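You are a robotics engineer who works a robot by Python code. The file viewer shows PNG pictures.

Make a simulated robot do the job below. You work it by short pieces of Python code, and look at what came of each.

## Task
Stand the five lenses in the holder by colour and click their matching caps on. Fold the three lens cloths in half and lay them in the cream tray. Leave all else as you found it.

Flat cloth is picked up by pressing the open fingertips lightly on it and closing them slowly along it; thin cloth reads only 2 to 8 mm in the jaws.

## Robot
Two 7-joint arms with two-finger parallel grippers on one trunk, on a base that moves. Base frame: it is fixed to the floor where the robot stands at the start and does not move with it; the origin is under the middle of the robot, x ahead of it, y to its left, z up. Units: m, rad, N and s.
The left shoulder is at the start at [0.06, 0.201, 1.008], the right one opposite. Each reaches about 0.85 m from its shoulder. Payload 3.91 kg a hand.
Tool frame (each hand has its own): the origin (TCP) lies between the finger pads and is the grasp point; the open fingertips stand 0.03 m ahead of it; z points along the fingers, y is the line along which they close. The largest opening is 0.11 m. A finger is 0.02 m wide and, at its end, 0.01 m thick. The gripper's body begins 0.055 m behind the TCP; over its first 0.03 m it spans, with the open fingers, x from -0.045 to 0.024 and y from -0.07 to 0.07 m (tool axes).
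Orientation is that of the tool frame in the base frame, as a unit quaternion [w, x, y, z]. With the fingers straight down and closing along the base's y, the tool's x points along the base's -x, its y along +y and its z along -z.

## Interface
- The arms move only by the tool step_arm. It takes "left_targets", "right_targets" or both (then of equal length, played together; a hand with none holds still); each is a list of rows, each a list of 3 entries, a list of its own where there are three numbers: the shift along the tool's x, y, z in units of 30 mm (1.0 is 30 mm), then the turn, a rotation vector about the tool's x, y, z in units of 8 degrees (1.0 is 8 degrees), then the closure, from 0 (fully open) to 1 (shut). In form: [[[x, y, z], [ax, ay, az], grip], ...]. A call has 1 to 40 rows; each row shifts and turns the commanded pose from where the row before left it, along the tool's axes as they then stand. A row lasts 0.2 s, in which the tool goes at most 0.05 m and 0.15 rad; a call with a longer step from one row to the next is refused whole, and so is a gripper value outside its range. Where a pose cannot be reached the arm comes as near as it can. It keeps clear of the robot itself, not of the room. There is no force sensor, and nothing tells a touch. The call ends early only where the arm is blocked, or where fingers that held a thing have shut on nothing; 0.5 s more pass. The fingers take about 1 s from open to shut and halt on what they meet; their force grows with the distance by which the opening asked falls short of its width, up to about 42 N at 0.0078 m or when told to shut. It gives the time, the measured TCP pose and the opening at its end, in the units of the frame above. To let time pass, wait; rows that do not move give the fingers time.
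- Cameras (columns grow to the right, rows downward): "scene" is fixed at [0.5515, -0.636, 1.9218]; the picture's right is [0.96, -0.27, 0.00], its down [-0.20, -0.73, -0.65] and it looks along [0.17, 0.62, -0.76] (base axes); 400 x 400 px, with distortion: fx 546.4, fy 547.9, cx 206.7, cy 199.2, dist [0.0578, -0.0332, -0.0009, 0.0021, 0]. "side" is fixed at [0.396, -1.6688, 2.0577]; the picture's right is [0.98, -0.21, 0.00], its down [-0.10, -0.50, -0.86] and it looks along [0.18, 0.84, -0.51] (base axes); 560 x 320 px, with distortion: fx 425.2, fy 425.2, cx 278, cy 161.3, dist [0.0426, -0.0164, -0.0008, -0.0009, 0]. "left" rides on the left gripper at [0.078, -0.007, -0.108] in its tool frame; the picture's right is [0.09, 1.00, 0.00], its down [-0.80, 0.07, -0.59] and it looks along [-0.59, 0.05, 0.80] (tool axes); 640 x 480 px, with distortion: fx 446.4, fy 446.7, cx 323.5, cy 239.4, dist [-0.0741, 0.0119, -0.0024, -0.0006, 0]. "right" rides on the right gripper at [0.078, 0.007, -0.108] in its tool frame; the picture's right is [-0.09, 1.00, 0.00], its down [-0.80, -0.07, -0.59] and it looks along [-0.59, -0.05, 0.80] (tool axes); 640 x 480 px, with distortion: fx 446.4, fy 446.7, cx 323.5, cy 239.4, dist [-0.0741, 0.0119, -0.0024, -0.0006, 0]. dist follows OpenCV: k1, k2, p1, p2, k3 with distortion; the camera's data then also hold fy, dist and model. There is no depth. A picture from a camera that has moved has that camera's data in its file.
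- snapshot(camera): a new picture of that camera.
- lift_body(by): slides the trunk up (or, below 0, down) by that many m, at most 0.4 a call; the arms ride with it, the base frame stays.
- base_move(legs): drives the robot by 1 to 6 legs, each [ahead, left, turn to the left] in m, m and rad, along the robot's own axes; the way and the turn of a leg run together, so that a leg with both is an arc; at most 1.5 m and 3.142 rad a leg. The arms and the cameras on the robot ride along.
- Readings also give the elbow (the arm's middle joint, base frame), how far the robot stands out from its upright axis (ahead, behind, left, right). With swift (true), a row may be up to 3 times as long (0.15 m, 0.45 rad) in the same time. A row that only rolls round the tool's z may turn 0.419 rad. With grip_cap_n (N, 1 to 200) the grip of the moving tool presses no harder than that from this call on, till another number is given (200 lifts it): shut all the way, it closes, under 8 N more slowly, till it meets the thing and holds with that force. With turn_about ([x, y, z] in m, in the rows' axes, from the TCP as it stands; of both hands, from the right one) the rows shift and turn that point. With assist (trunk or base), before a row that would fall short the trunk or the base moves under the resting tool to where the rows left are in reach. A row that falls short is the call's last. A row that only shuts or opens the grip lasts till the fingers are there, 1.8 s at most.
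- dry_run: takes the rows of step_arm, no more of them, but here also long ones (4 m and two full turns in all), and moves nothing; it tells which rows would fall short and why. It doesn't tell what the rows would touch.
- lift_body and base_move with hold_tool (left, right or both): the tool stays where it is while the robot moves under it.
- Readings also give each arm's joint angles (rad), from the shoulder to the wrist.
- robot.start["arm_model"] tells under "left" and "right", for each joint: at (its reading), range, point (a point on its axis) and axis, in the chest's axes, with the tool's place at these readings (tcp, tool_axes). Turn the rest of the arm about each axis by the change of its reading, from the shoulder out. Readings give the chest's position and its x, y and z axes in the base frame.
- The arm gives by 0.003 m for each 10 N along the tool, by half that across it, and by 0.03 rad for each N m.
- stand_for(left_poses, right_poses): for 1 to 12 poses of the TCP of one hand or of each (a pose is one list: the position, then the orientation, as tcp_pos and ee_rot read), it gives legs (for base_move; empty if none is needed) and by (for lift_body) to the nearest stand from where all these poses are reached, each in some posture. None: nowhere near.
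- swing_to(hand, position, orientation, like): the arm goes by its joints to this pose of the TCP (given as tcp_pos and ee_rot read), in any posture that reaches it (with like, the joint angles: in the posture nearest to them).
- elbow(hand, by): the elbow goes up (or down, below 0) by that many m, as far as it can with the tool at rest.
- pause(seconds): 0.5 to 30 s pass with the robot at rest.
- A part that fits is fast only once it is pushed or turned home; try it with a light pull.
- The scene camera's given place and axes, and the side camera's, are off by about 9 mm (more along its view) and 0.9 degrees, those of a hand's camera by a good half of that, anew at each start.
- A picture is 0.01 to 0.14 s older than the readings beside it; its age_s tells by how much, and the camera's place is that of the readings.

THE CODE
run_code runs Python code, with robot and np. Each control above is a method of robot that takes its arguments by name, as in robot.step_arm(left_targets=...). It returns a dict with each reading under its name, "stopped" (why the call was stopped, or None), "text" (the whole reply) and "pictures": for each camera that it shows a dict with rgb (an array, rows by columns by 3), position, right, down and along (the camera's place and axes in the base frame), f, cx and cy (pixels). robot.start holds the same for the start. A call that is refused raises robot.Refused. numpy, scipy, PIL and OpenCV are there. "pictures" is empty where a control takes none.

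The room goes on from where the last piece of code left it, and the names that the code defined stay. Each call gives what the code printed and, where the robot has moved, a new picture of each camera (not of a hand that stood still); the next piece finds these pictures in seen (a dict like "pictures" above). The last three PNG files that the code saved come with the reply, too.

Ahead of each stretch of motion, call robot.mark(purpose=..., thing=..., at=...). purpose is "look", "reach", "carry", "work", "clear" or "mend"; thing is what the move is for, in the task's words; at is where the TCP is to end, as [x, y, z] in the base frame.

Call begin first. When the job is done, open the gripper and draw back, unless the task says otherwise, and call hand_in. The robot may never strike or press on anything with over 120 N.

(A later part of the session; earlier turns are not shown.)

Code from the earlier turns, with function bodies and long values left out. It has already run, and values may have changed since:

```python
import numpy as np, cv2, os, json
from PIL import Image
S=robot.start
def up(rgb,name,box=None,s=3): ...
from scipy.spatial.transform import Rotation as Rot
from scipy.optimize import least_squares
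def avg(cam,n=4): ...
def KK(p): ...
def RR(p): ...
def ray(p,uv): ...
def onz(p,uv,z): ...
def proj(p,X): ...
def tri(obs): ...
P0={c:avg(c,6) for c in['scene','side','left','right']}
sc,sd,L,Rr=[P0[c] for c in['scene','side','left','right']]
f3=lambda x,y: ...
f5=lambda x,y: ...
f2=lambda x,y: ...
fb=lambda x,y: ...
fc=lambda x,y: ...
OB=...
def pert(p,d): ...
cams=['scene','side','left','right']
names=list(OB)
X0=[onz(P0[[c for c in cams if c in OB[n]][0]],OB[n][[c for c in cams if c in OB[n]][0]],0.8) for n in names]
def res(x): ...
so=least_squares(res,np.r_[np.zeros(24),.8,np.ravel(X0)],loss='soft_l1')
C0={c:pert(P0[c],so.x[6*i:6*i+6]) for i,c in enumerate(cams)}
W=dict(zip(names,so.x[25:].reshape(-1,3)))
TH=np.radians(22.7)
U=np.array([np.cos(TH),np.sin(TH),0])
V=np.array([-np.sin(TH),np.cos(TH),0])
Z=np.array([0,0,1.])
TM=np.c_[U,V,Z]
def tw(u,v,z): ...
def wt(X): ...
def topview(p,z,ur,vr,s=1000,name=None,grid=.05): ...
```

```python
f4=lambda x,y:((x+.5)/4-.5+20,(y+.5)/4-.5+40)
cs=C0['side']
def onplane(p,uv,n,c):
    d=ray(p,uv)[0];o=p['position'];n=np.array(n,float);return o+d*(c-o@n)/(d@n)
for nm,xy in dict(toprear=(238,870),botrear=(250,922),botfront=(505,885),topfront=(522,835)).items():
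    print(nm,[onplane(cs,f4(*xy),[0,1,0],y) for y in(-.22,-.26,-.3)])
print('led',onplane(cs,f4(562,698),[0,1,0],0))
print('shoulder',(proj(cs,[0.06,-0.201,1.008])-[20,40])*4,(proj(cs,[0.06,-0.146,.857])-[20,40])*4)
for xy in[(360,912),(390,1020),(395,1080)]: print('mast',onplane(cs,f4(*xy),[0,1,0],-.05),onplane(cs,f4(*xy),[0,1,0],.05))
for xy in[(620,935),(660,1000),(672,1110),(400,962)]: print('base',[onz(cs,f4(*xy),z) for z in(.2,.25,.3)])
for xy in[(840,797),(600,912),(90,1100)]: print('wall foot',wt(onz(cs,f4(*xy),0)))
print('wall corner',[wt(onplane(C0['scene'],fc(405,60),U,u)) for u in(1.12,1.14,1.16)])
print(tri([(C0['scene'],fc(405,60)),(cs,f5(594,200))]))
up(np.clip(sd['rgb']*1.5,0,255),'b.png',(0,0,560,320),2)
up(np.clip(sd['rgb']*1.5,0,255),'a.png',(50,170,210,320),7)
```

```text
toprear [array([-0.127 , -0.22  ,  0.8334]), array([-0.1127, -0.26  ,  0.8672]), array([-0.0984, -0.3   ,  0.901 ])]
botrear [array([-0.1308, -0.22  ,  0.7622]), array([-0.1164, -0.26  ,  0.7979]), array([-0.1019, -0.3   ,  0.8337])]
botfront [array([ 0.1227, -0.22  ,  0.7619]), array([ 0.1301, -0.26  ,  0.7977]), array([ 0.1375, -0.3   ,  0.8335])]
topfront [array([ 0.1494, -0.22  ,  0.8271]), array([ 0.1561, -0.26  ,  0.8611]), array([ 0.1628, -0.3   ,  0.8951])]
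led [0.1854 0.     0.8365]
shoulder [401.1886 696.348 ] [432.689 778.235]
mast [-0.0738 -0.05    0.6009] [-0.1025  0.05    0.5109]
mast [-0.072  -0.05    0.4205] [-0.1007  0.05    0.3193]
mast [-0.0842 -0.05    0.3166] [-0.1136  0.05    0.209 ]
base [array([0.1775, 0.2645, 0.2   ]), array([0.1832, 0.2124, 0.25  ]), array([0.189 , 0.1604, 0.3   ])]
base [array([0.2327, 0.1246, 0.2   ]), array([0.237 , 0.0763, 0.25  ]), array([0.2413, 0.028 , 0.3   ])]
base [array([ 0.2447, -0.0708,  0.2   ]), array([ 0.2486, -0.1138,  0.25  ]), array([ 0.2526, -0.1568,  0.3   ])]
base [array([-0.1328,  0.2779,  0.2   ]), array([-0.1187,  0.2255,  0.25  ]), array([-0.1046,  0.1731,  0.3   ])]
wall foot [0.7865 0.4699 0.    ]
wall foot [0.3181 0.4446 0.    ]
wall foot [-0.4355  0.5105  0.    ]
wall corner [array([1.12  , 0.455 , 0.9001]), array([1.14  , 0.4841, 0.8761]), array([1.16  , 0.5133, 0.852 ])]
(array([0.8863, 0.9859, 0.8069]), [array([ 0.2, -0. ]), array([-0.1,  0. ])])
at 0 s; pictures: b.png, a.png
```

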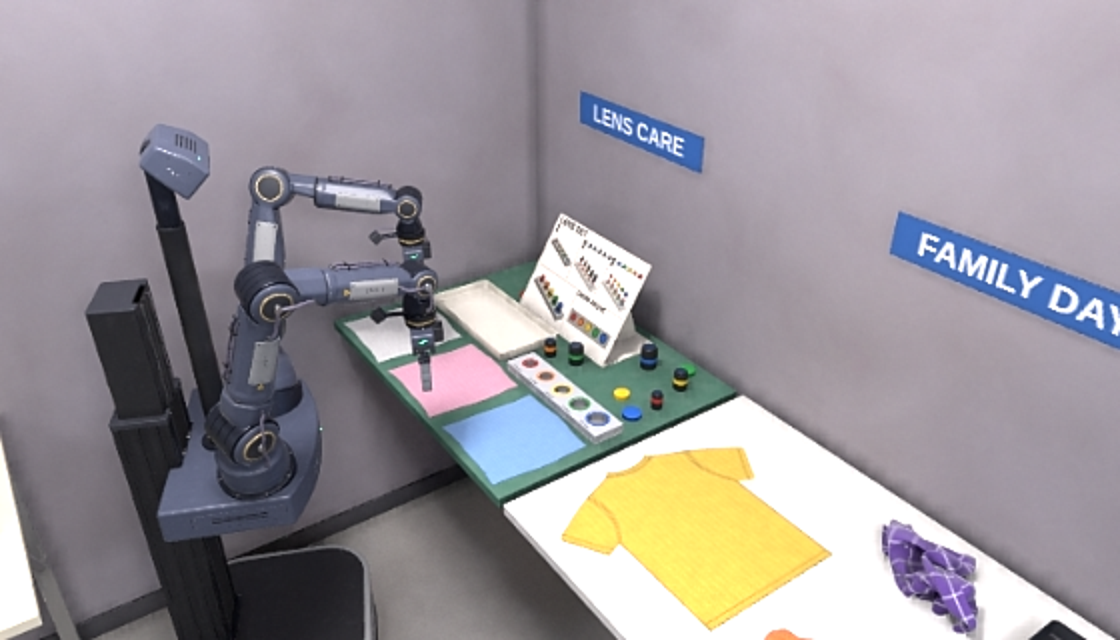

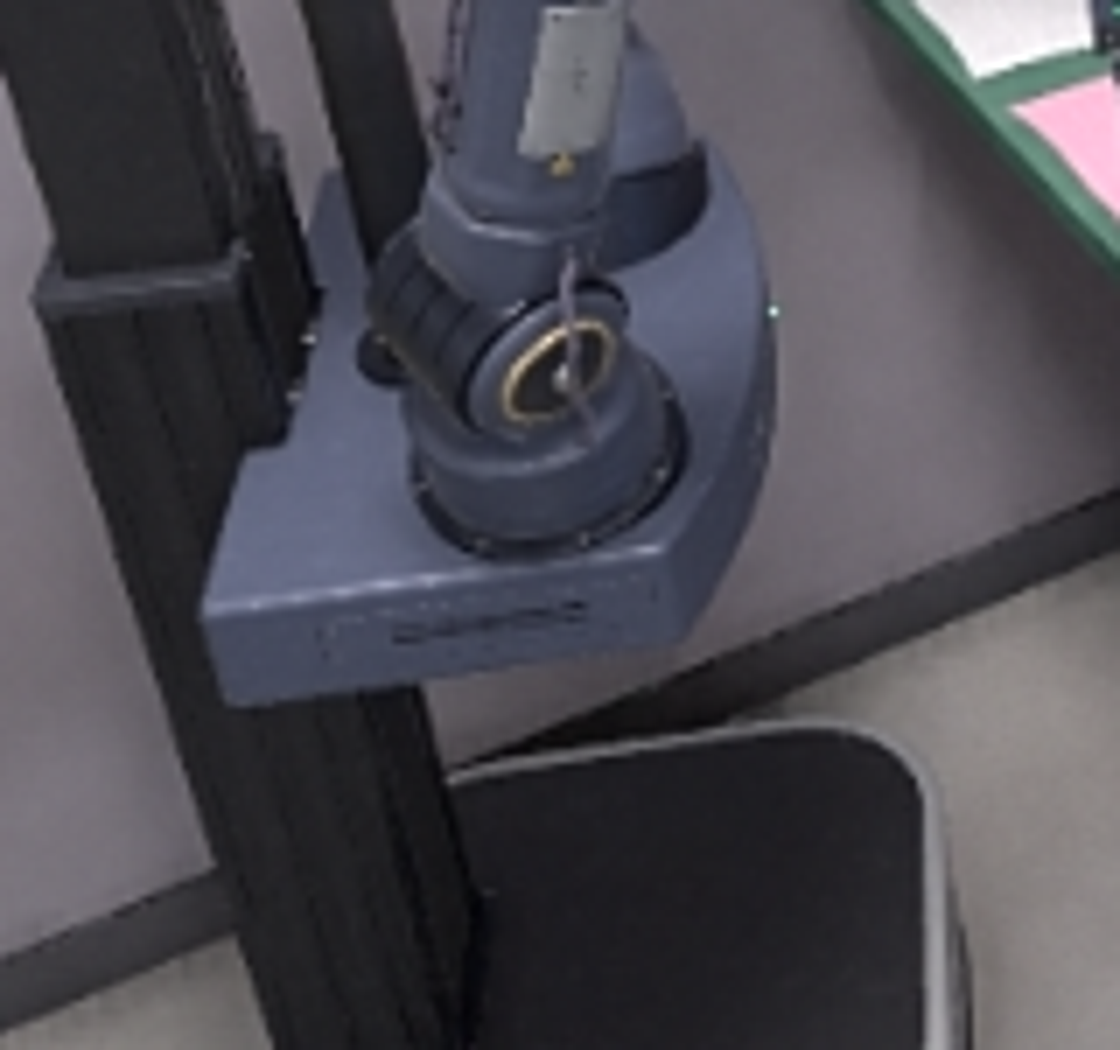

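```python
def Rtool(yaw,tilt=0):
    # yaw (deg) from table axes; 0: camera toward the robot. tilt>0: top of the tool leans to the camera side
    R0=np.array([[-1,0,0],[0,1,0],[0,0,-1.]])
    return Rot.from_euler('z',TH+np.radians(yaw)).as_matrix()@R0@Rot.from_euler('y',-np.radians(tilt)).as_matrix()
def quat(R): q=Rot.from_matrix(R).as_quat(); return [q[3],q[0],q[1],q[2]]
def mat(q): return Rot.from_quat([q[1],q[2],q[3],q[0]]).as_matrix()
def pose(u,v,z,yaw,tilt=0): return [float(a) for a in list(tw(u,v,z))+quat(Rtool(yaw,tilt))]
print(TM.T@Rtool(90,10))
for lp,rp in[(None,[pose(1.066,-.346,.835,90),pose(.732,-.1,.87,90),pose(.732,-.4,.87,90)]),
             ([pose(.953,.265,.835,-90,15),pose(.732,-.1,.87,-90,15),pose(.732,-.177,.87,-90,15)],[pose(1.066,-.346,.835,90),pose(.732,-.1,.87,90),pose(.732,-.4,.87,90)]),
             ([pose(1.06,.28,.835,-90,15),pose(.732,-.1,.87,-90,15),pose(.732,-.177,.87,-90,15)],[pose(1.066,-.346,.835,90),pose(.732,-.1,.87,90),pose(.732,-.4,.87,90)])]:
    kw=dict(right_poses=rp)
    if lp: kw['left_poses']=lp
    r=robot.stand_for(**kw);print(r['text'] if r else r)
```

```text
[[-0.     -1.      0.    ]
 [-0.9848  0.      0.1736]
 [-0.1736  0.     -0.9848]]
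legs: [[0.45, 0.075, 0.0], [0.0, 0.0, 0.524]]
by: 0.1
legs: [[0.45, 0.075, 0.0], [0.0, 0.0, 0.524]]
by: 0.1
legs: [[0.45, 0.15, 0.0], [0.0, 0.0, 0.262]]
by: 0.1
at 0 s; pictures: scene, side
```

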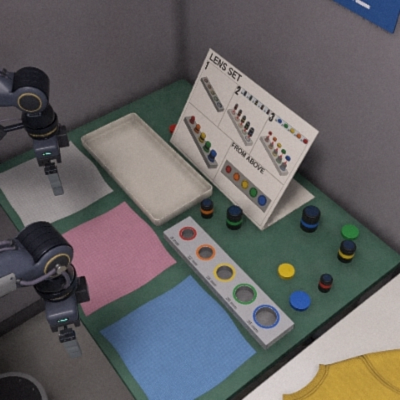

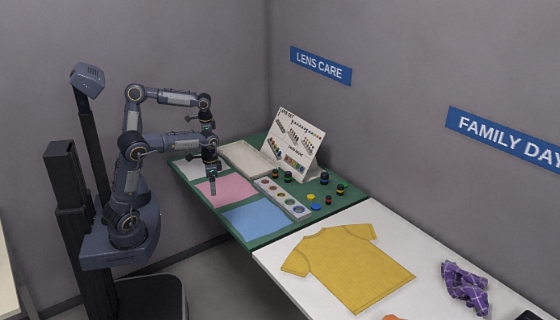

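```python
ST=dict(S)
def upd(r):
    global ST
    ST={**ST,**{k:v for k,v in r.items() if k not in('pictures',)}}
    if r.get('stopped'): print('STOPPED',r['stopped'])
    return r
def leg_to(u,v,hd=0):
    x,y,h=ST['robot x, y, heading'];T=tw(u,v,0)[:2]-[x,y];th=TH+np.radians(hd)-h
    a=h+th/2;c,s=np.cos(a),np.sin(a);d=np.array([c*T[0]+s*T[1],-s*T[0]+c*T[1]])
    if abs(th)>1e-4: d*=th/2/np.sin(th/2)
    return [float(d[0]),float(d[1]),float(th)]
def mark(p,t,at): robot.mark(purpose=p,thing=t,at=[round(float(a),4) for a in at])
lg=leg_to(.41,-.05);print(lg)
mark('reach','lenses',tw(.41+.434,-.05-.101,1.17))
r=upd(robot.lift_body(by=.12));print(r['text'])
r=upd(robot.base_move(legs=[lg]));print(r['text'])
```

```text
[0.4147491681838853, 0.0315168679154142, 0.3941897402027128]
t: 2.0
left_tcp_pos: [0.4412, 0.2781, 1.1833]
left_ee_rot: [0.0, 0.0, 1.0, 0.0]
left_grip_width: 0.11
left_joint angles: [-0.023, 0.216, 0.03, 1.543, -0.361, 1.41, 0.115]
left_elbow: [0.133, 0.313, 1.439]
right_tcp_pos: [0.4339, -0.1013, 1.1694]
right_ee_rot: [-0.002, 0.0, 1.0, -0.002]
right_grip_width: 0.11
right_joint angles: [-0.637, 0.382, -0.251, 1.58, -0.237, 1.337, 0.468]
right_elbow: [0.161, -0.238, 1.448]
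trunk travel left (down, up): [-0.572, 0.018]
robot x, y, heading: [-0.0002, -0.0001, 0.002]
stands out: [0.49, 0.29, 0.38, 0.3]
chest position: [0.002, 0.0005, 1.1279]
chest axes: [[1.0, 0.0, -0.0017], [0.0, 1.0, -0.0004], [0.0017, 0.0004, 1.0]]
t: 4.9
left_tcp_pos: [0.7022, 0.5343, 1.1839]
left_ee_rot: [0.0, -0.193, 0.981, 0.0]
left_grip_width: 0.11
left_joint angles: [-0.024, 0.216, 0.03, 1.541, -0.361, 1.414, 0.117]
left_elbow: [0.403, 0.4501, 1.439]
right_tcp_pos: [0.8389, 0.1816, 1.1703]
right_ee_rot: [-0.002, -0.193, 0.981, -0.001]
right_grip_width: 0.11
right_joint angles: [-0.637, 0.384, -0.251, 1.576, -0.236, 1.34, 0.468]
right_elbow: [0.638, -0.0489, 1.448]
trunk travel left (down, up): [-0.572, 0.018]
robot x, y, heading: [0.4029, 0.1078, 0.388]
stands out: [0.49, 0.29, 0.38, 0.3]
chest position: [0.4002, 0.1119, 1.1279]
chest axes: [[0.9258, 0.378, -0.0019], [-0.378, 0.9258, -0.0005], [0.0016, 0.0012, 1.0]]
at 5 s; pictures: scene, right, left, side
```

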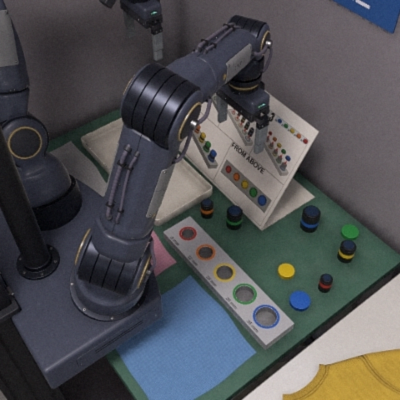

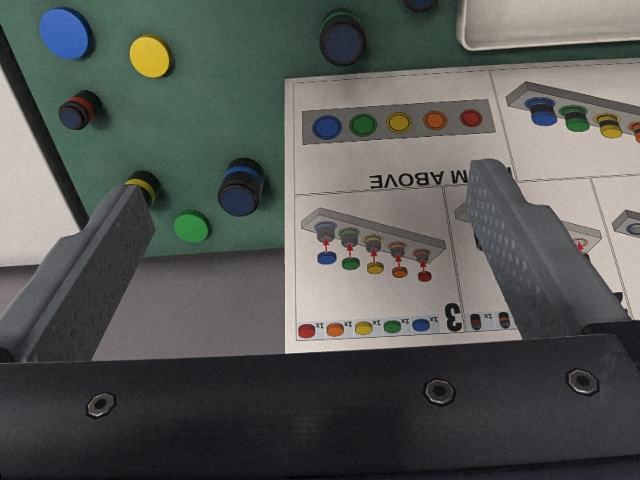

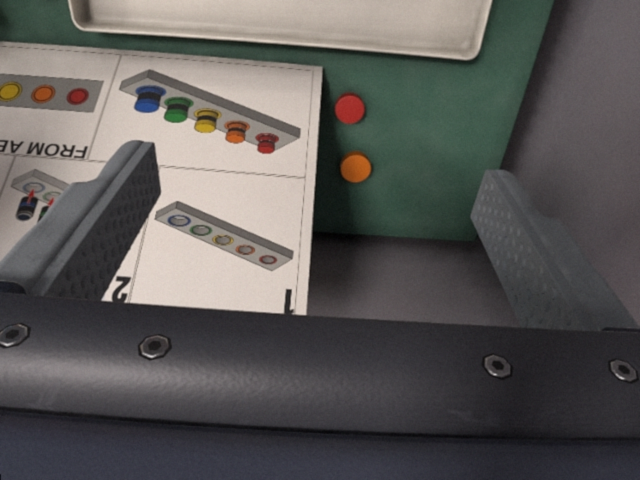

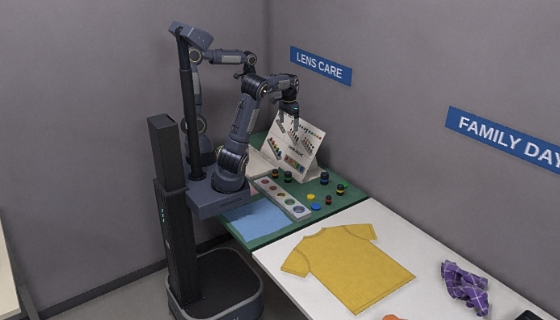

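```python
PIC=[]
def shot(cam,n=4,tag=''):
    rs=[robot.snapshot(camera=cam) for i in range(n)]
    ps=[r['pictures'][cam] for r in rs]
    p=dict(ps[-1]); p['rgb']=np.mean([q['rgb'].astype(np.float32) for q in ps],0);p['cam']=cam;p['tag']=tag
    upd(rs[-1])
    if cam in('left','right'):
        p['tcp']=np.array(ST[cam+'_tcp_pos']);p['Rt']=mat(ST[cam+'_ee_rot']);p['w']=ST[cam+'_grip_width']
        p['sd']=np.std([q['position'] for q in ps],0)
    p['id']=len(PIC);PIC.append(p);return p
R1=shot('right');L1=shot('left')
for p in(R1,L1):
    print(p['sd'],p['Rt'].T@(p['position']-p['tcp']),'\n',RR(p)@p['Rt'])
print(robot.snapshot(camera='right')['text'])
up(R1['rgb'],'a.png',(0,0,460,280),3);up(L1['rgb'],'b.png',(240,0,640,280),3)
print(wt(onz(L1,(349.5,108),.815)),wt(onz(L1,(356,167),.815)),wt(onz(L1,(323,65),.803)))
print(wt(onz(R1,(342,43),.856)),wt(onz(R1,(238,200),.861)),wt(onz(R1,(73,116),.845)),wt(onz(R1,(63,33),.815)),wt(onz(R1,(149,56),.815)),wt(onz(R1,(191,227),.815)),wt(onz(R1,(285,79),.803)))
print(wt(ST['chest position']))
```

```text
[0. 0. 0.] [ 0.0779  0.0067 -0.1091] 
 [[-0.0889  0.996   0.0002]
 [-0.8002 -0.0715 -0.5956]
 [-0.5932 -0.053   0.8033]]
[0. 0. 0.] [ 0.0788 -0.0066 -0.1087] 
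 [[ 0.0859  0.9963 -0.0007]
 [-0.8015  0.0687 -0.5941]
 [-0.592   0.0516  0.8043]]
taken
[0.9462 0.2584 0.815 ] [1.0173 0.2741 0.815 ] [0.9057 0.2261 0.803 ]
[ 0.8604 -0.1418  0.856 ] [ 1.0106 -0.2673  0.861 ] [ 0.9038 -0.4216  0.845 ] [ 0.8294 -0.4155  0.815 ] [ 0.8615 -0.3357  0.815 ] [ 1.071  -0.3487  0.815 ] [ 0.9025 -0.2035  0.803 ]
[ 0.4124 -0.0512  1.1279]
at 5 s; pictures: a.png, b.png
```

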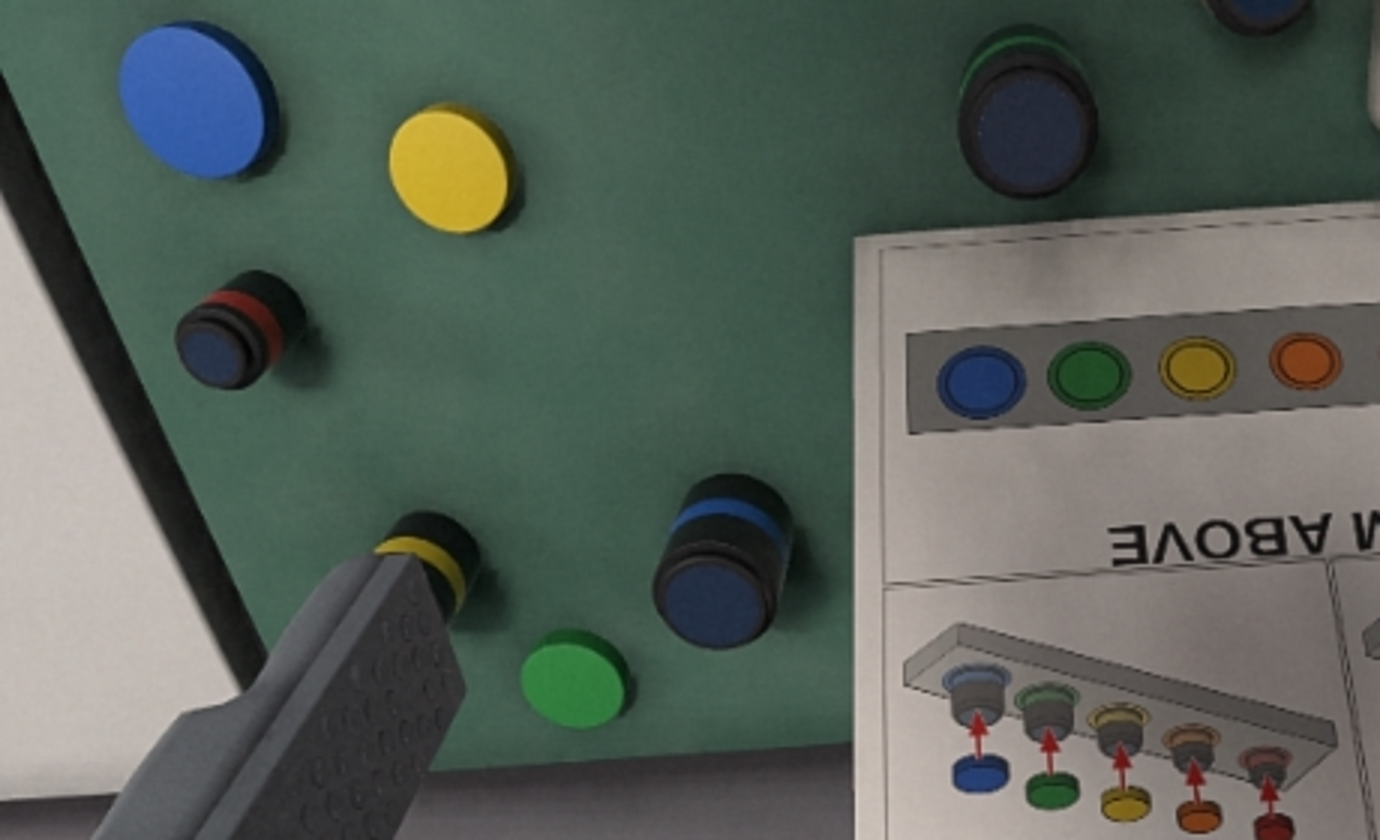

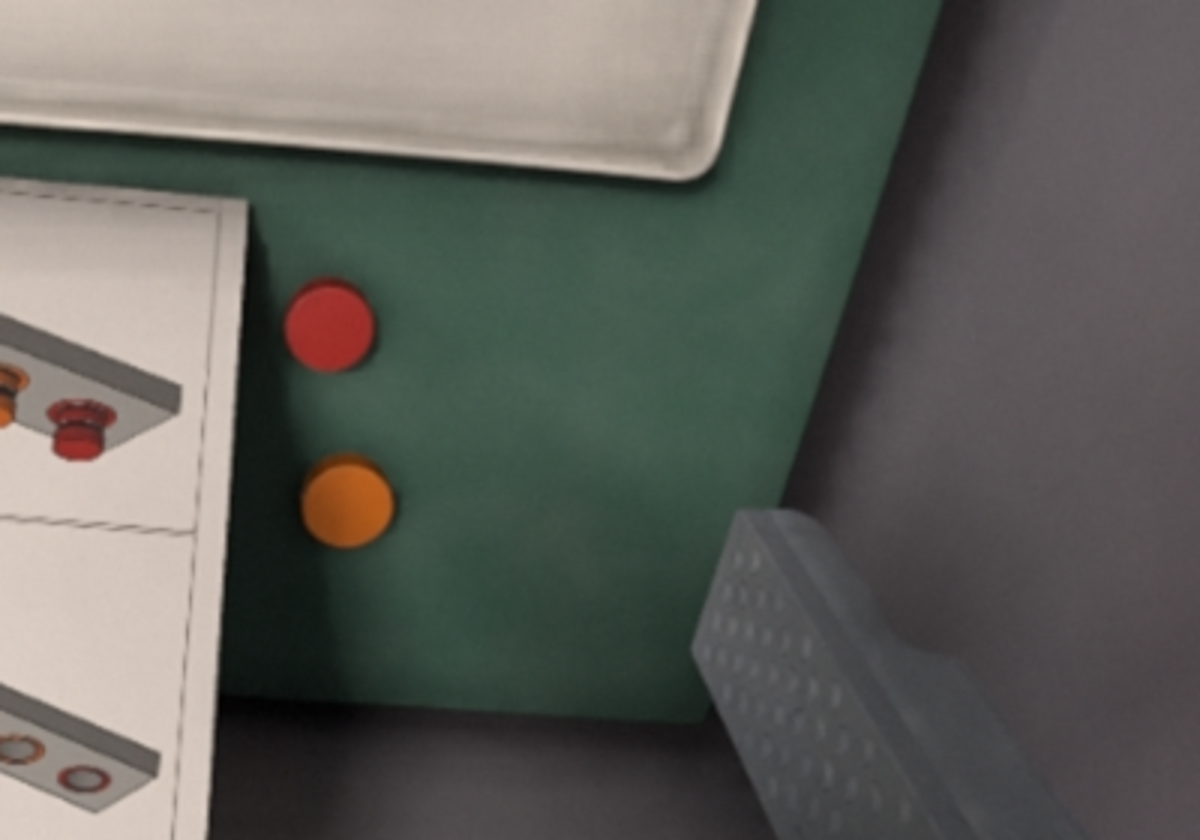

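```python
from scipy.interpolate import PchipInterpolator
CMD={};GR={'left':0.,'right':0.}
def meas(h): return np.array(ST[h+'_tcp_pos']),mat(ST[h+'_ee_rot'])
def sync(h): CMD[h]=meas(h)
sync('left');sync('right')
def g_of(w): return float(np.clip(1-w/.11,0,1))
def dense(h,wps,rnd=.03):
    # wps: list of (pos,R or None,grip or None); corners are rounded
    p0,R0=CMD[h];P=[p0];Rs=[R0];G=[GR[h]]
    for w in wps:
        P.append(np.array(w[0],float) if w[0] is not None else P[-1]);Rs.append(w[1] if len(w)>1 and w[1] is not None else Rs[-1]);G.append(w[2] if len(w)>2 and w[2] is not None else G[-1])
    rv=[Rot.from_matrix(R@R0.T).as_rotvec() for R in Rs]
    Q=np.array([np.r_[p,r,g] for p,r,g in zip(P,rv,G)]);out=[Q[0]]
    for i in range(1,len(Q)-1):
        a,b=Q[i]-Q[i-1],Q[i+1]-Q[i];la,lb=np.linalg.norm(a[:3])+1e-9,np.linalg.norm(b[:3])+1e-9
        A=Q[i]-a*min(.45,rnd/la);B=Q[i]+b*min(.45,rnd/lb)
        for t in np.linspace(0,1,12): out.append((1-t)**2*A+2*t*(1-t)*Q[i]+t*t*B)
    out.append(Q[-1]);return np.array(out),R0
def cost(D,v,w):
    d=np.diff(D,axis=0);return np.r_[0,np.cumsum(np.maximum(np.linalg.norm(d[:,:3],axis=1)/v,np.linalg.norm(d[:,3:6],axis=1)/w)+1e-6)]
def prof(n):
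    k=np.arange(n)+.5;wv=np.minimum(1,np.minimum(k/1.5,(n-k)/2.0)) if n>2 else np.ones(n)
    return np.cumsum(wv)/wv.sum(),wv.sum()
def rows_from(h,poses):
    p,R=CMD[h];rows=[]
    for q,Rq,g in poses:
        rows.append([[float(a) for a in R.T@(q-p)/.03],[float(a) for a in Rot.from_matrix(R.T@Rq).as_rotvec()/np.radians(8)],float(np.clip(g,0,1))]);p,R=q,Rq
    return rows
def plan(W_,v=.04,w=.14,rnd=.03,nmin=1):
    DD={h:dense(h,wp,rnd) for h,wp in W_.items()};cs={h:cost(D[0],v,w) for h,D in DD.items()}
    T=max(c[-1] for c in cs.values());n=nmin
    while prof(n)[1]<T: n+=1
    s=prof(n)[0];out={}
    for h,(D,R0) in DD.items():
        Y=np.array([np.interp(s*cs[h][-1],cs[h],D[:,k]) for k in range(7)]).T
        out[h]=[(y[:3],Rot.from_rotvec(y[3:6]).as_matrix()@R0,y[6]) for y in Y]
    return out
def report(h):
    p,R=meas(h);e=Rot.from_matrix(R@CMD[h][1].T).as_rotvec()
    print(h,'at',wt(p),'err mm',np.round(wt(p-CMD[h][0])*1e3,1),'rot deg',np.round(np.degrees(wt(e)),2),'w',ST[h+'_grip_width'],'t',ST['t'])
def play(PS,dry=False,**kw):
    a={h+'_targets':rows_from(h,ps) for h,ps in PS.items()}
    if dry:
        r=robot.dry_run(**a);print(r['text']);return r
    r=upd(robot.step_arm(**a,**kw))
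    for h,ps in PS.items():
        CMD[h]=(ps[-1][0].copy(),ps[-1][1].copy());GR[h]=float(ps[-1][2]);report(h)
    return r
def go(h,wps,v=.04,w=.14,rnd=.03,nmin=1,dry=False,**kw): return play(plan({h:wps},v,w,rnd,nmin),dry,**kw)
def grip(h,g,**kw): return play({h:[(CMD[h][0],CMD[h][1],g)]},**kw)
wp=[(tw(.859,-.140,.975),Rtool(90),g_of(.07))]
go('right',wp,dry=True)
mark('reach','green lens',tw(.859,-.14,.865))
r=go('right',wp);print(r['text']);print(r['pictures'].keys())
R2=shot('right');up(R2['rgb'],'a.png',None,2)
```

```text
every row is in reach
right at [ 0.8585 -0.141   0.976 ] err mm [-0.5 -1.   1. ] rot deg [-0.06  0.1  -0.11] w 0.0701 t 8.7
t: 8.7
left_tcp_pos: [0.7018, 0.5341, 1.1843]
left_ee_rot: [0.0, -0.193, 0.981, 0.0]
left_grip_width: 0.11
left_joint angles: [-0.024, 0.215, 0.031, 1.543, -0.361, 1.412, 0.117]
left_elbow: [0.403, 0.4501, 1.439]
right_tcp_pos: [0.8464, 0.2012, 0.976]
right_ee_rot: [0.001, 0.832, -0.555, 0.0]
right_grip_width: 0.0701
right_joint angles: [-0.293, 0.7, 0.033, 1.787, -0.489, 0.831, -0.894]
right_elbow: [0.734, -0.002, 1.393]
right joints allow a turn about the tool's z of: [5.061, -2.443]
trunk travel left (down, up): [-0.572, 0.018]
robot x, y, heading: [0.403, 0.1078, 0.388]
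stands out: [0.51, 0.29, 0.38, 0.3]
chest position: [0.4002, 0.1118, 1.1279]
chest axes: [[0.9258, 0.378, -0.0019], [-0.378, 0.9258, -0.0004], [0.0016, 0.0011, 1.0]]
dict_keys([])
at 9 s; pictures: scene, right, side, a.png
```

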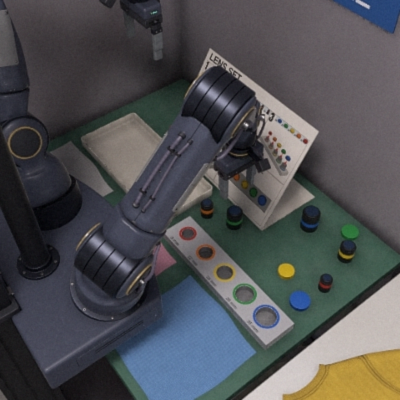

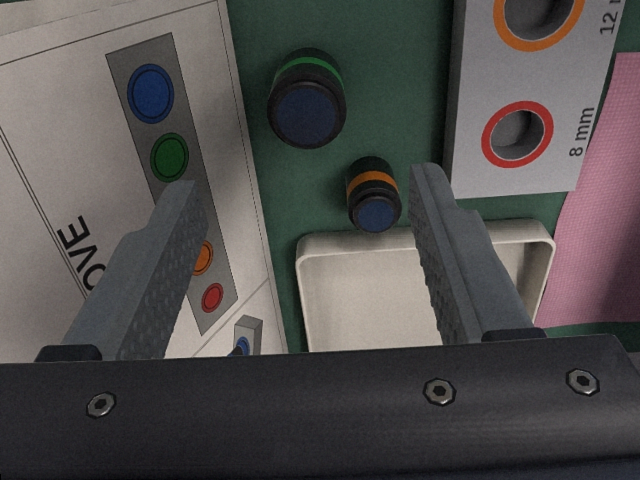

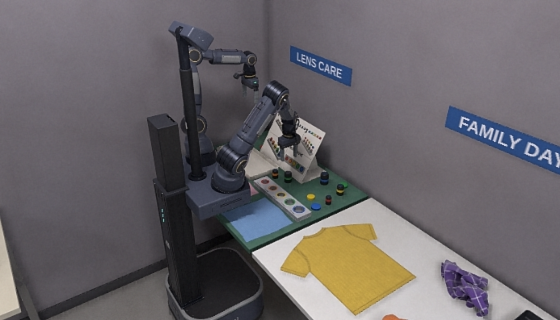

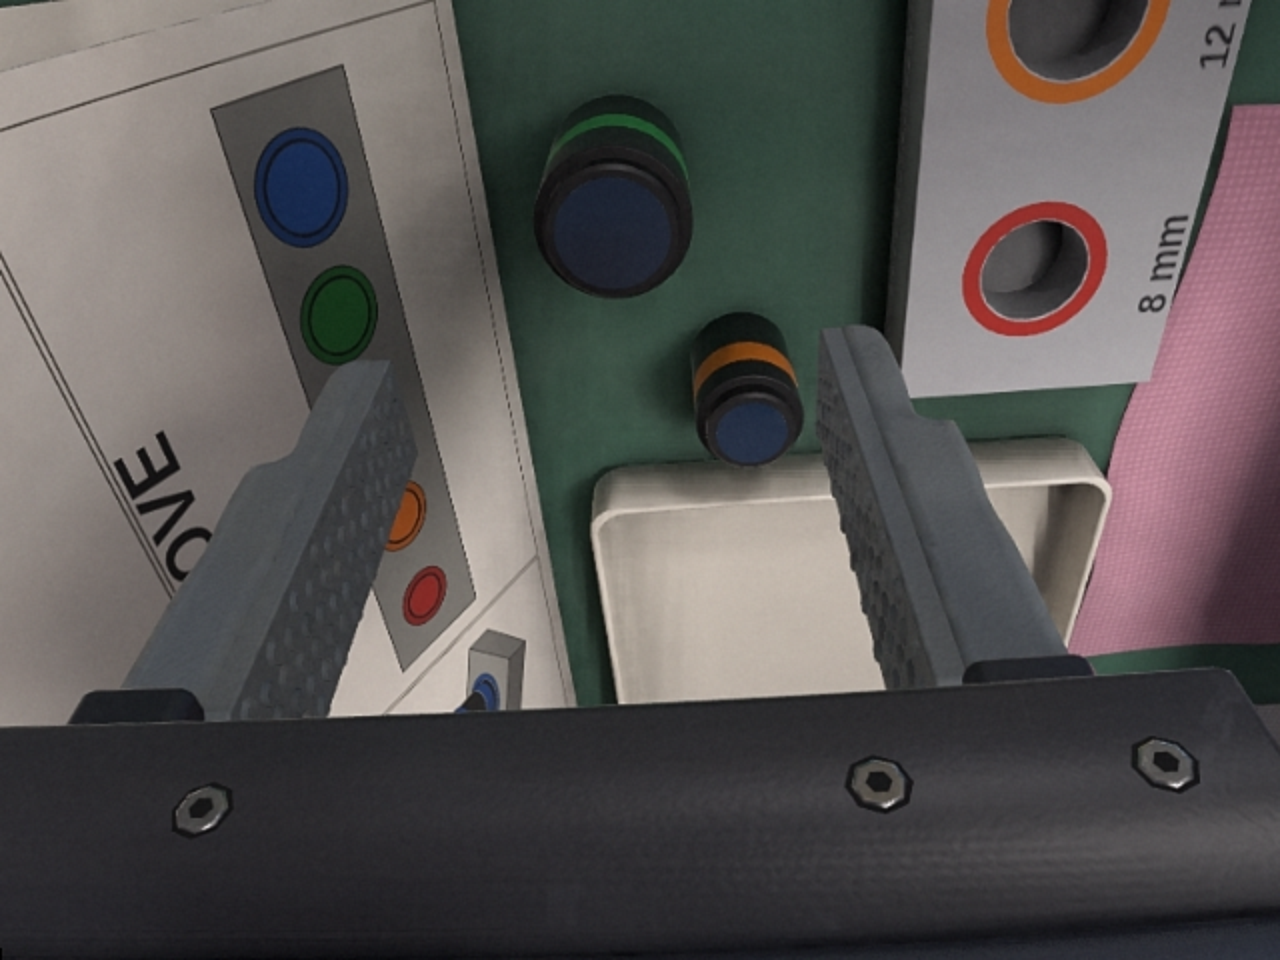

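```python
from scipy.ndimage import map_coordinates,gaussian_filter1d
DEL={'left':np.zeros(6),'right':np.zeros(6)}
def cal(p,d=None):
    if p['cam'] not in DEL: return p
    d=DEL[p['cam']] if d is None else d
    M=RR(p).T;u_,_,vt=np.linalg.svd(M);M=u_@vt;q=dict(p);q['position']=p['position']+M@d[:3]
    M=M@Rot.from_rotvec(d[3:]).as_matrix();q['right'],q['down'],q['along']=M.T;return q
def cpts(C,r,a): return np.array(C)+r*(np.cos(a)[:,None]*U+np.sin(a)[:,None]*V)
def occl(p,uv):
    uv=np.atleast_2d(uv)
    lim=(362-uv[:,0]*.043) if p['cam']=='right' else (292+uv[:,0]*.06)
    return (uv[:,0]<3)|(uv[:,0]>636)|(uv[:,1]<3)|(uv[:,1]>lim-4)
def edges(p,C,r,s=4,n=90,arc=None,wv=None,thr=2.0):
    q=cal(p);a=np.linspace(0,2*np.pi,n,endpoint=False) if arc is None else np.radians(np.linspace(arc[0],arc[1],n))
    A=proj(q,cpts(C,r,a));T=proj(q,cpts(C,r,a+.01))-proj(q,cpts(C,r,a-.01));T/=np.linalg.norm(T,axis=1)[:,None]
    N=np.c_[T[:,1],-T[:,0]];N*=np.sign(np.sum(N*(proj(q,cpts(C,r*1.05,a))-A),1))[:,None]
    t=np.arange(-s-1.5,s+1.51,.25);out=[]
    for Ai,Ni,Ti in zip(A,N,T):
        if occl(p,Ai)[0]: continue
        pr=0
        for o in(-1,0,1):
            xy=Ai+o*.7*Ti+t[:,None]*Ni
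            pr=pr+np.stack([map_coordinates(p['rgb'][...,c],[xy[:,1],xy[:,0]],order=1,mode='nearest') for c in range(3)],1)/3
        g=gaussian_filter1d(pr,2.5,axis=0,order=1,mode='nearest')*4
        m=np.linalg.norm(g,axis=1) if wv is None else -(g@np.array(wv))
        k=6+np.argmax(m[6:-6])
        if m[k]<thr or k in(6,len(t)-7): continue
        dk=.5*(m[k-1]-m[k+1])/(m[k-1]-2*m[k]+m[k+1]-1e-9)
        out.append(Ai+(t[k]+dk*.25)*Ni)
    return np.array(out)
def cres(q,E,C,r):
    X=np.atleast_2d(onz(q,E,C[2]));d=X-C;rho=np.linalg.norm(d[:,:2],axis=1)
    Y=C+d*(r/rho)[:,None];A=np.atleast_2d(proj(q,Y));t=np.cross(Z,d/rho[:,None])*1e-4
    T=np.atleast_2d(proj(q,Y+t))-A;T/=np.linalg.norm(T,axis=1)[:,None]
    return (E-A)[:,0]*T[:,1]-(E-A)[:,1]*T[:,0]
def fitc(p,C,r,wv=None,arc=None,ss=(7,3,2),fixr=False,thr=2.0,n=90):
    C=np.array(C,float);q=cal(p)
    for s in ss:
        E=edges(p,C,r,s,n,arc,wv,thr)
        f=lambda x:cres(q,E,np.r_[x[:2],C[2]],r if fixr else x[2])
        so=least_squares(f,np.r_[C[:2],r],loss='cauchy',f_scale=.5 if s<5 else 1.5,x_scale=1e-3)
        C[:2]=so.x[:2];r=r if fixr else so.x[2]
    e=f(so.x);E=E[np.abs(e)<.8]
    return C,r,E,float(np.std(e[np.abs(e)<.8]))
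OBS=[]  # (name,picture,edge points)
CIR={}
def addc(name,p,C,r,**k):
    C,r,E,sd_=fitc(p,C,r,**k)
    global OBS
    OBS=[o for o in OBS if not(o[0]==name and o[1]['id']==p['id'])]+[(name,p,E)]
    CIR.setdefault(name,np.r_[C,r]);print(name,p['id'],wt(C),'r %.4f n %d sd %.2f'%(r,len(E),sd_));return C,r
def draw(p,name,box=None,s=2,extra=(),gain=1.0):
    box=box or(0,0,640,480);im=np.clip(p['rgb']*gain,0,255).astype(np.uint8)[box[1]:box[3],box[0]:box[2]]
    im=cv2.resize(im,None,fx=s,fy=s,interpolation=cv2.INTER_CUBIC)
    def dots(E,col):
        for x,y in np.atleast_2d(E): cv2.circle(im,(int(round((x-box[0]+.5)*s-.5)),int(round((y-box[1]+.5)*s-.5))),1,col,-1)
    for o in OBS:
        if o[1]['id']==p['id']: dots(o[2],(0,255,255))
    for E in extra: dots(E,(255,0,255))
    Image.fromarray(im).save(name)
WB=np.array([-.5,0,.85]);WV=dict(red=[.8,-.5,-.3],orange=[.7,0,-.7],yellow=[.5,.4,-.8],green=[-.6,.7,-.3],blue=[-.65,-.1,.75])
addc('gl_green',R1,onz(R1,(342,44),.855),.0155,wv=WB,thr=1)
addc('gl_blue',R1,onz(R1,(237,201),.860),.0175,wv=WB,thr=1)
addc('gl_red',R1,onz(R1,(71,117.5),.845),.0095,wv=WB,thr=1)
addc('cap_blue',R1,onz(R1,(63,34),.815),.025)
addc('cap_yellow',R1,onz(R1,(149,56.5),.815),.021)
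addc('cap_green',R1,onz(R1,(191,227.5),.815),.023)
addc('gl_green',R2,onz(R2,(306,116),.855),.0155,wv=WB,thr=1)
addc('gl_orange',R2,onz(R2,(375.5,215),.845),.0115,wv=WB,thr=1)
addc('ring_red',R2,onz(R2,(517,134),.828),.0215,wv=WV['red'])
addc('ring_orange',R2,tw(.7325,-.181,.828),.0235,wv=WV['orange'],ss=(10,5,3,2))
draw(R1,'a.png',(0,0,460,280),3,gain=1.4);draw(R2,'b.png',(200,0,640,280),3,gain=1.4)
```

```text
gl_green 0 [ 0.8617 -0.1414  0.855 ] r 0.0153 n 90 sd 0.14
gl_blue 0 [ 1.013 -0.269  0.86 ] r 0.0170 n 90 sd 0.21
gl_red 0 [ 0.9061 -0.4262  0.845 ] r 0.0090 n 90 sd 0.17
cap_blue 0 [ 0.8306 -0.4156  0.815 ] r 0.0238 n 90 sd 0.12
cap_yellow 0 [ 0.8626 -0.3361  0.815 ] r 0.0199 n 90 sd 0.10
cap_green 0 [ 1.0729 -0.3502  0.815 ] r 0.0217 n 90 sd 0.09
gl_green 2 [ 0.8687 -0.1314  0.855 ] r 0.0156 n 90 sd 0.13
gl_orange 2 [ 0.8321 -0.0577  0.845 ] r 0.0115 n 90 sd 0.11
ring_red 2 [ 0.7414 -0.0984  0.828 ] r 0.0224 n 90 sd 0.12
ring_orange 2 [ 0.7407 -0.1736  0.828 ] r 0.0246 n 46 sd 0.07
at 9 s; pictures: a.png, b.png
```

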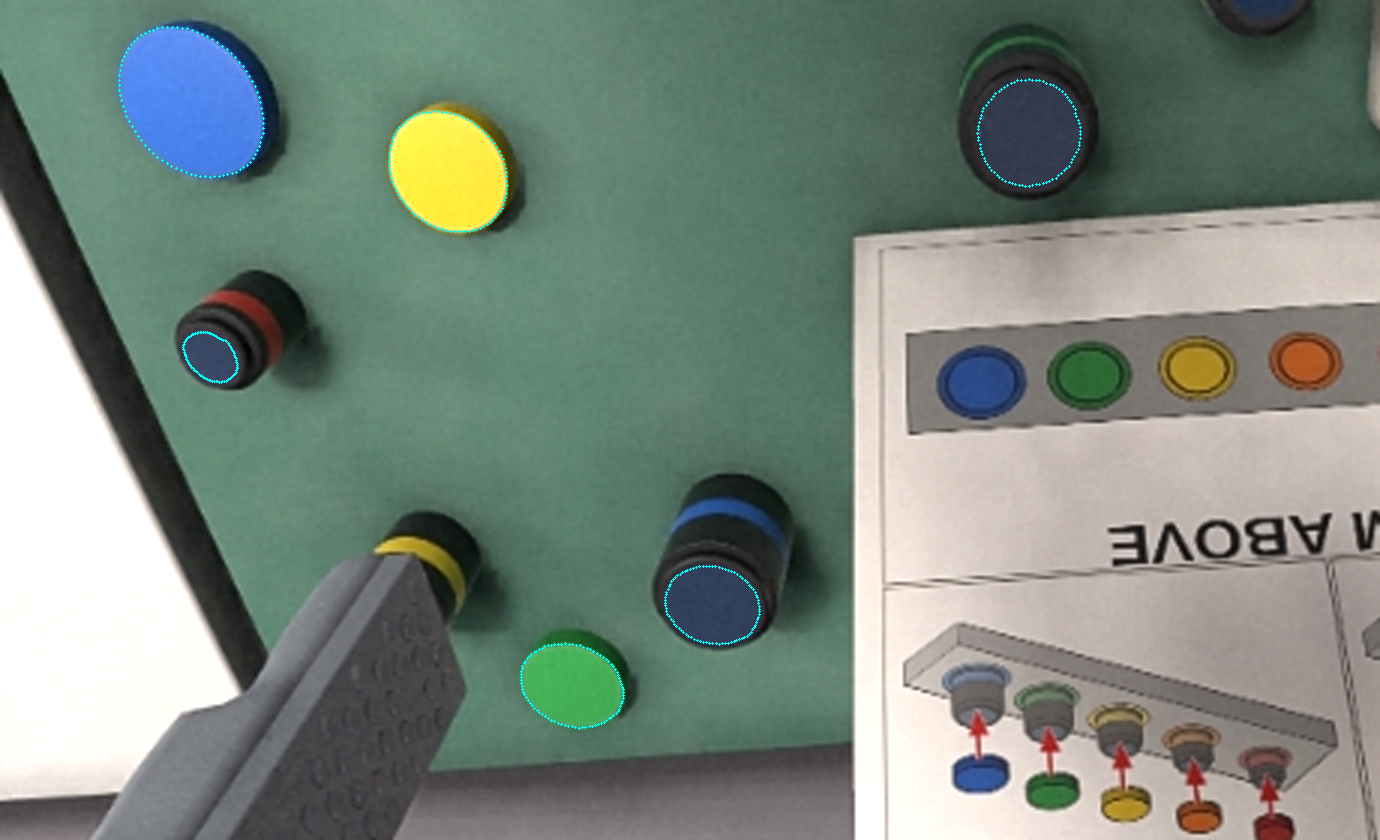

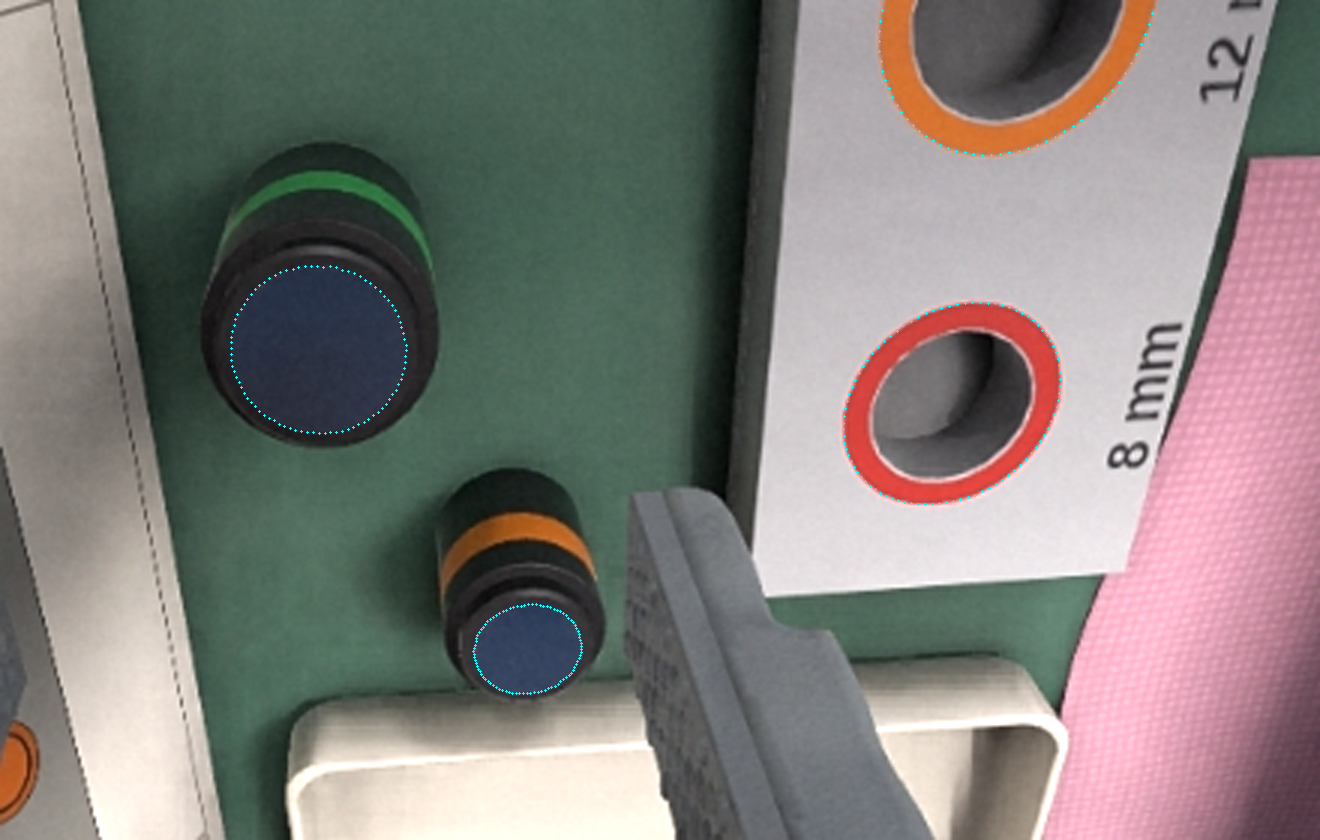

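```python
def tiles(items,name,h=24,s=8,cols=4,gain=1.5):
    ims=[]
    for p,(x,y) in items:
        x,y=int(round(x)),int(round(y));pad=np.pad(p['rgb'],((h,h),(h,h),(0,0)),mode='edge')
        im=cv2.resize(np.clip(pad[y:y+2*h,x:x+2*h]*gain,0,255).astype(np.uint8),None,fx=s,fy=s,interpolation=cv2.INTER_CUBIC)
        for k in range(0,2*h):
            if (x-h+k)%10==0: c=int((k+.5)*s);cv2.line(im,(c,0),(c,10),(255,255,0),1);cv2.putText(im,str(x-h+k),(c-12,22),0,.4,(255,255,0),1)
            if (y-h+k)%10==0: c=int((k+.5)*s);cv2.line(im,(0,c),(10,c),(255,255,0),1);cv2.putText(im,str(y-h+k),(12,c+4),0,.4,(255,255,0),1)
        ims.append(im);print(len(ims)-1,'origin',x-h,y-h)
    while len(ims)%cols: ims.append(np.zeros_like(ims[0]))
    Image.fromarray(np.vstack([np.hstack(ims[i:i+cols]) for i in range(0,len(ims),cols)])).save(name)
tiles([(R1,(140,205)),(R1,(472,185)),(R2,(195,205)),(R2,(415,188))],'a.png',h=40,s=8,cols=2)
for p in(R1,R2):
    for sy in(-1,1):
        for sx in(1,-1): print(p['id'],sy,sx,proj(p,p['tcp']+p['Rt']@[sx*.01,sy*p['w']/2,.03]))
    print(p['Rt'].T@(p['position']-p['tcp']),'\n',RR(p)@p['Rt'])
```

```text
0 origin 100 165
1 origin 432 145
2 origin 155 165
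3 origin 375 148
0 -1 1 [165.7398 170.7397]
0 -1 -1 [181.2606 217.9395]
0 1 1 [483.2333 145.0001]
0 1 -1 [476.7882 195.6302]
[ 0.0779  0.0067 -0.1091] 
 [[-0.0889  0.996   0.0002]
 [-0.8002 -0.0715 -0.5956]
 [-0.5932 -0.053   0.8033]]
2 -1 1 [220.2137 166.378 ]
2 -1 -1 [232.1002 214.3705]
2 1 1 [423.3278 150.0845]
2 1 -1 [421.062  200.2768]
[ 0.0781  0.007  -0.1092] 
 [[-0.0881  0.9961  0.0003]
 [-0.8007 -0.0706 -0.5949]
 [-0.5926 -0.0526  0.8039]]
at 9 s; pictures: a.png
```

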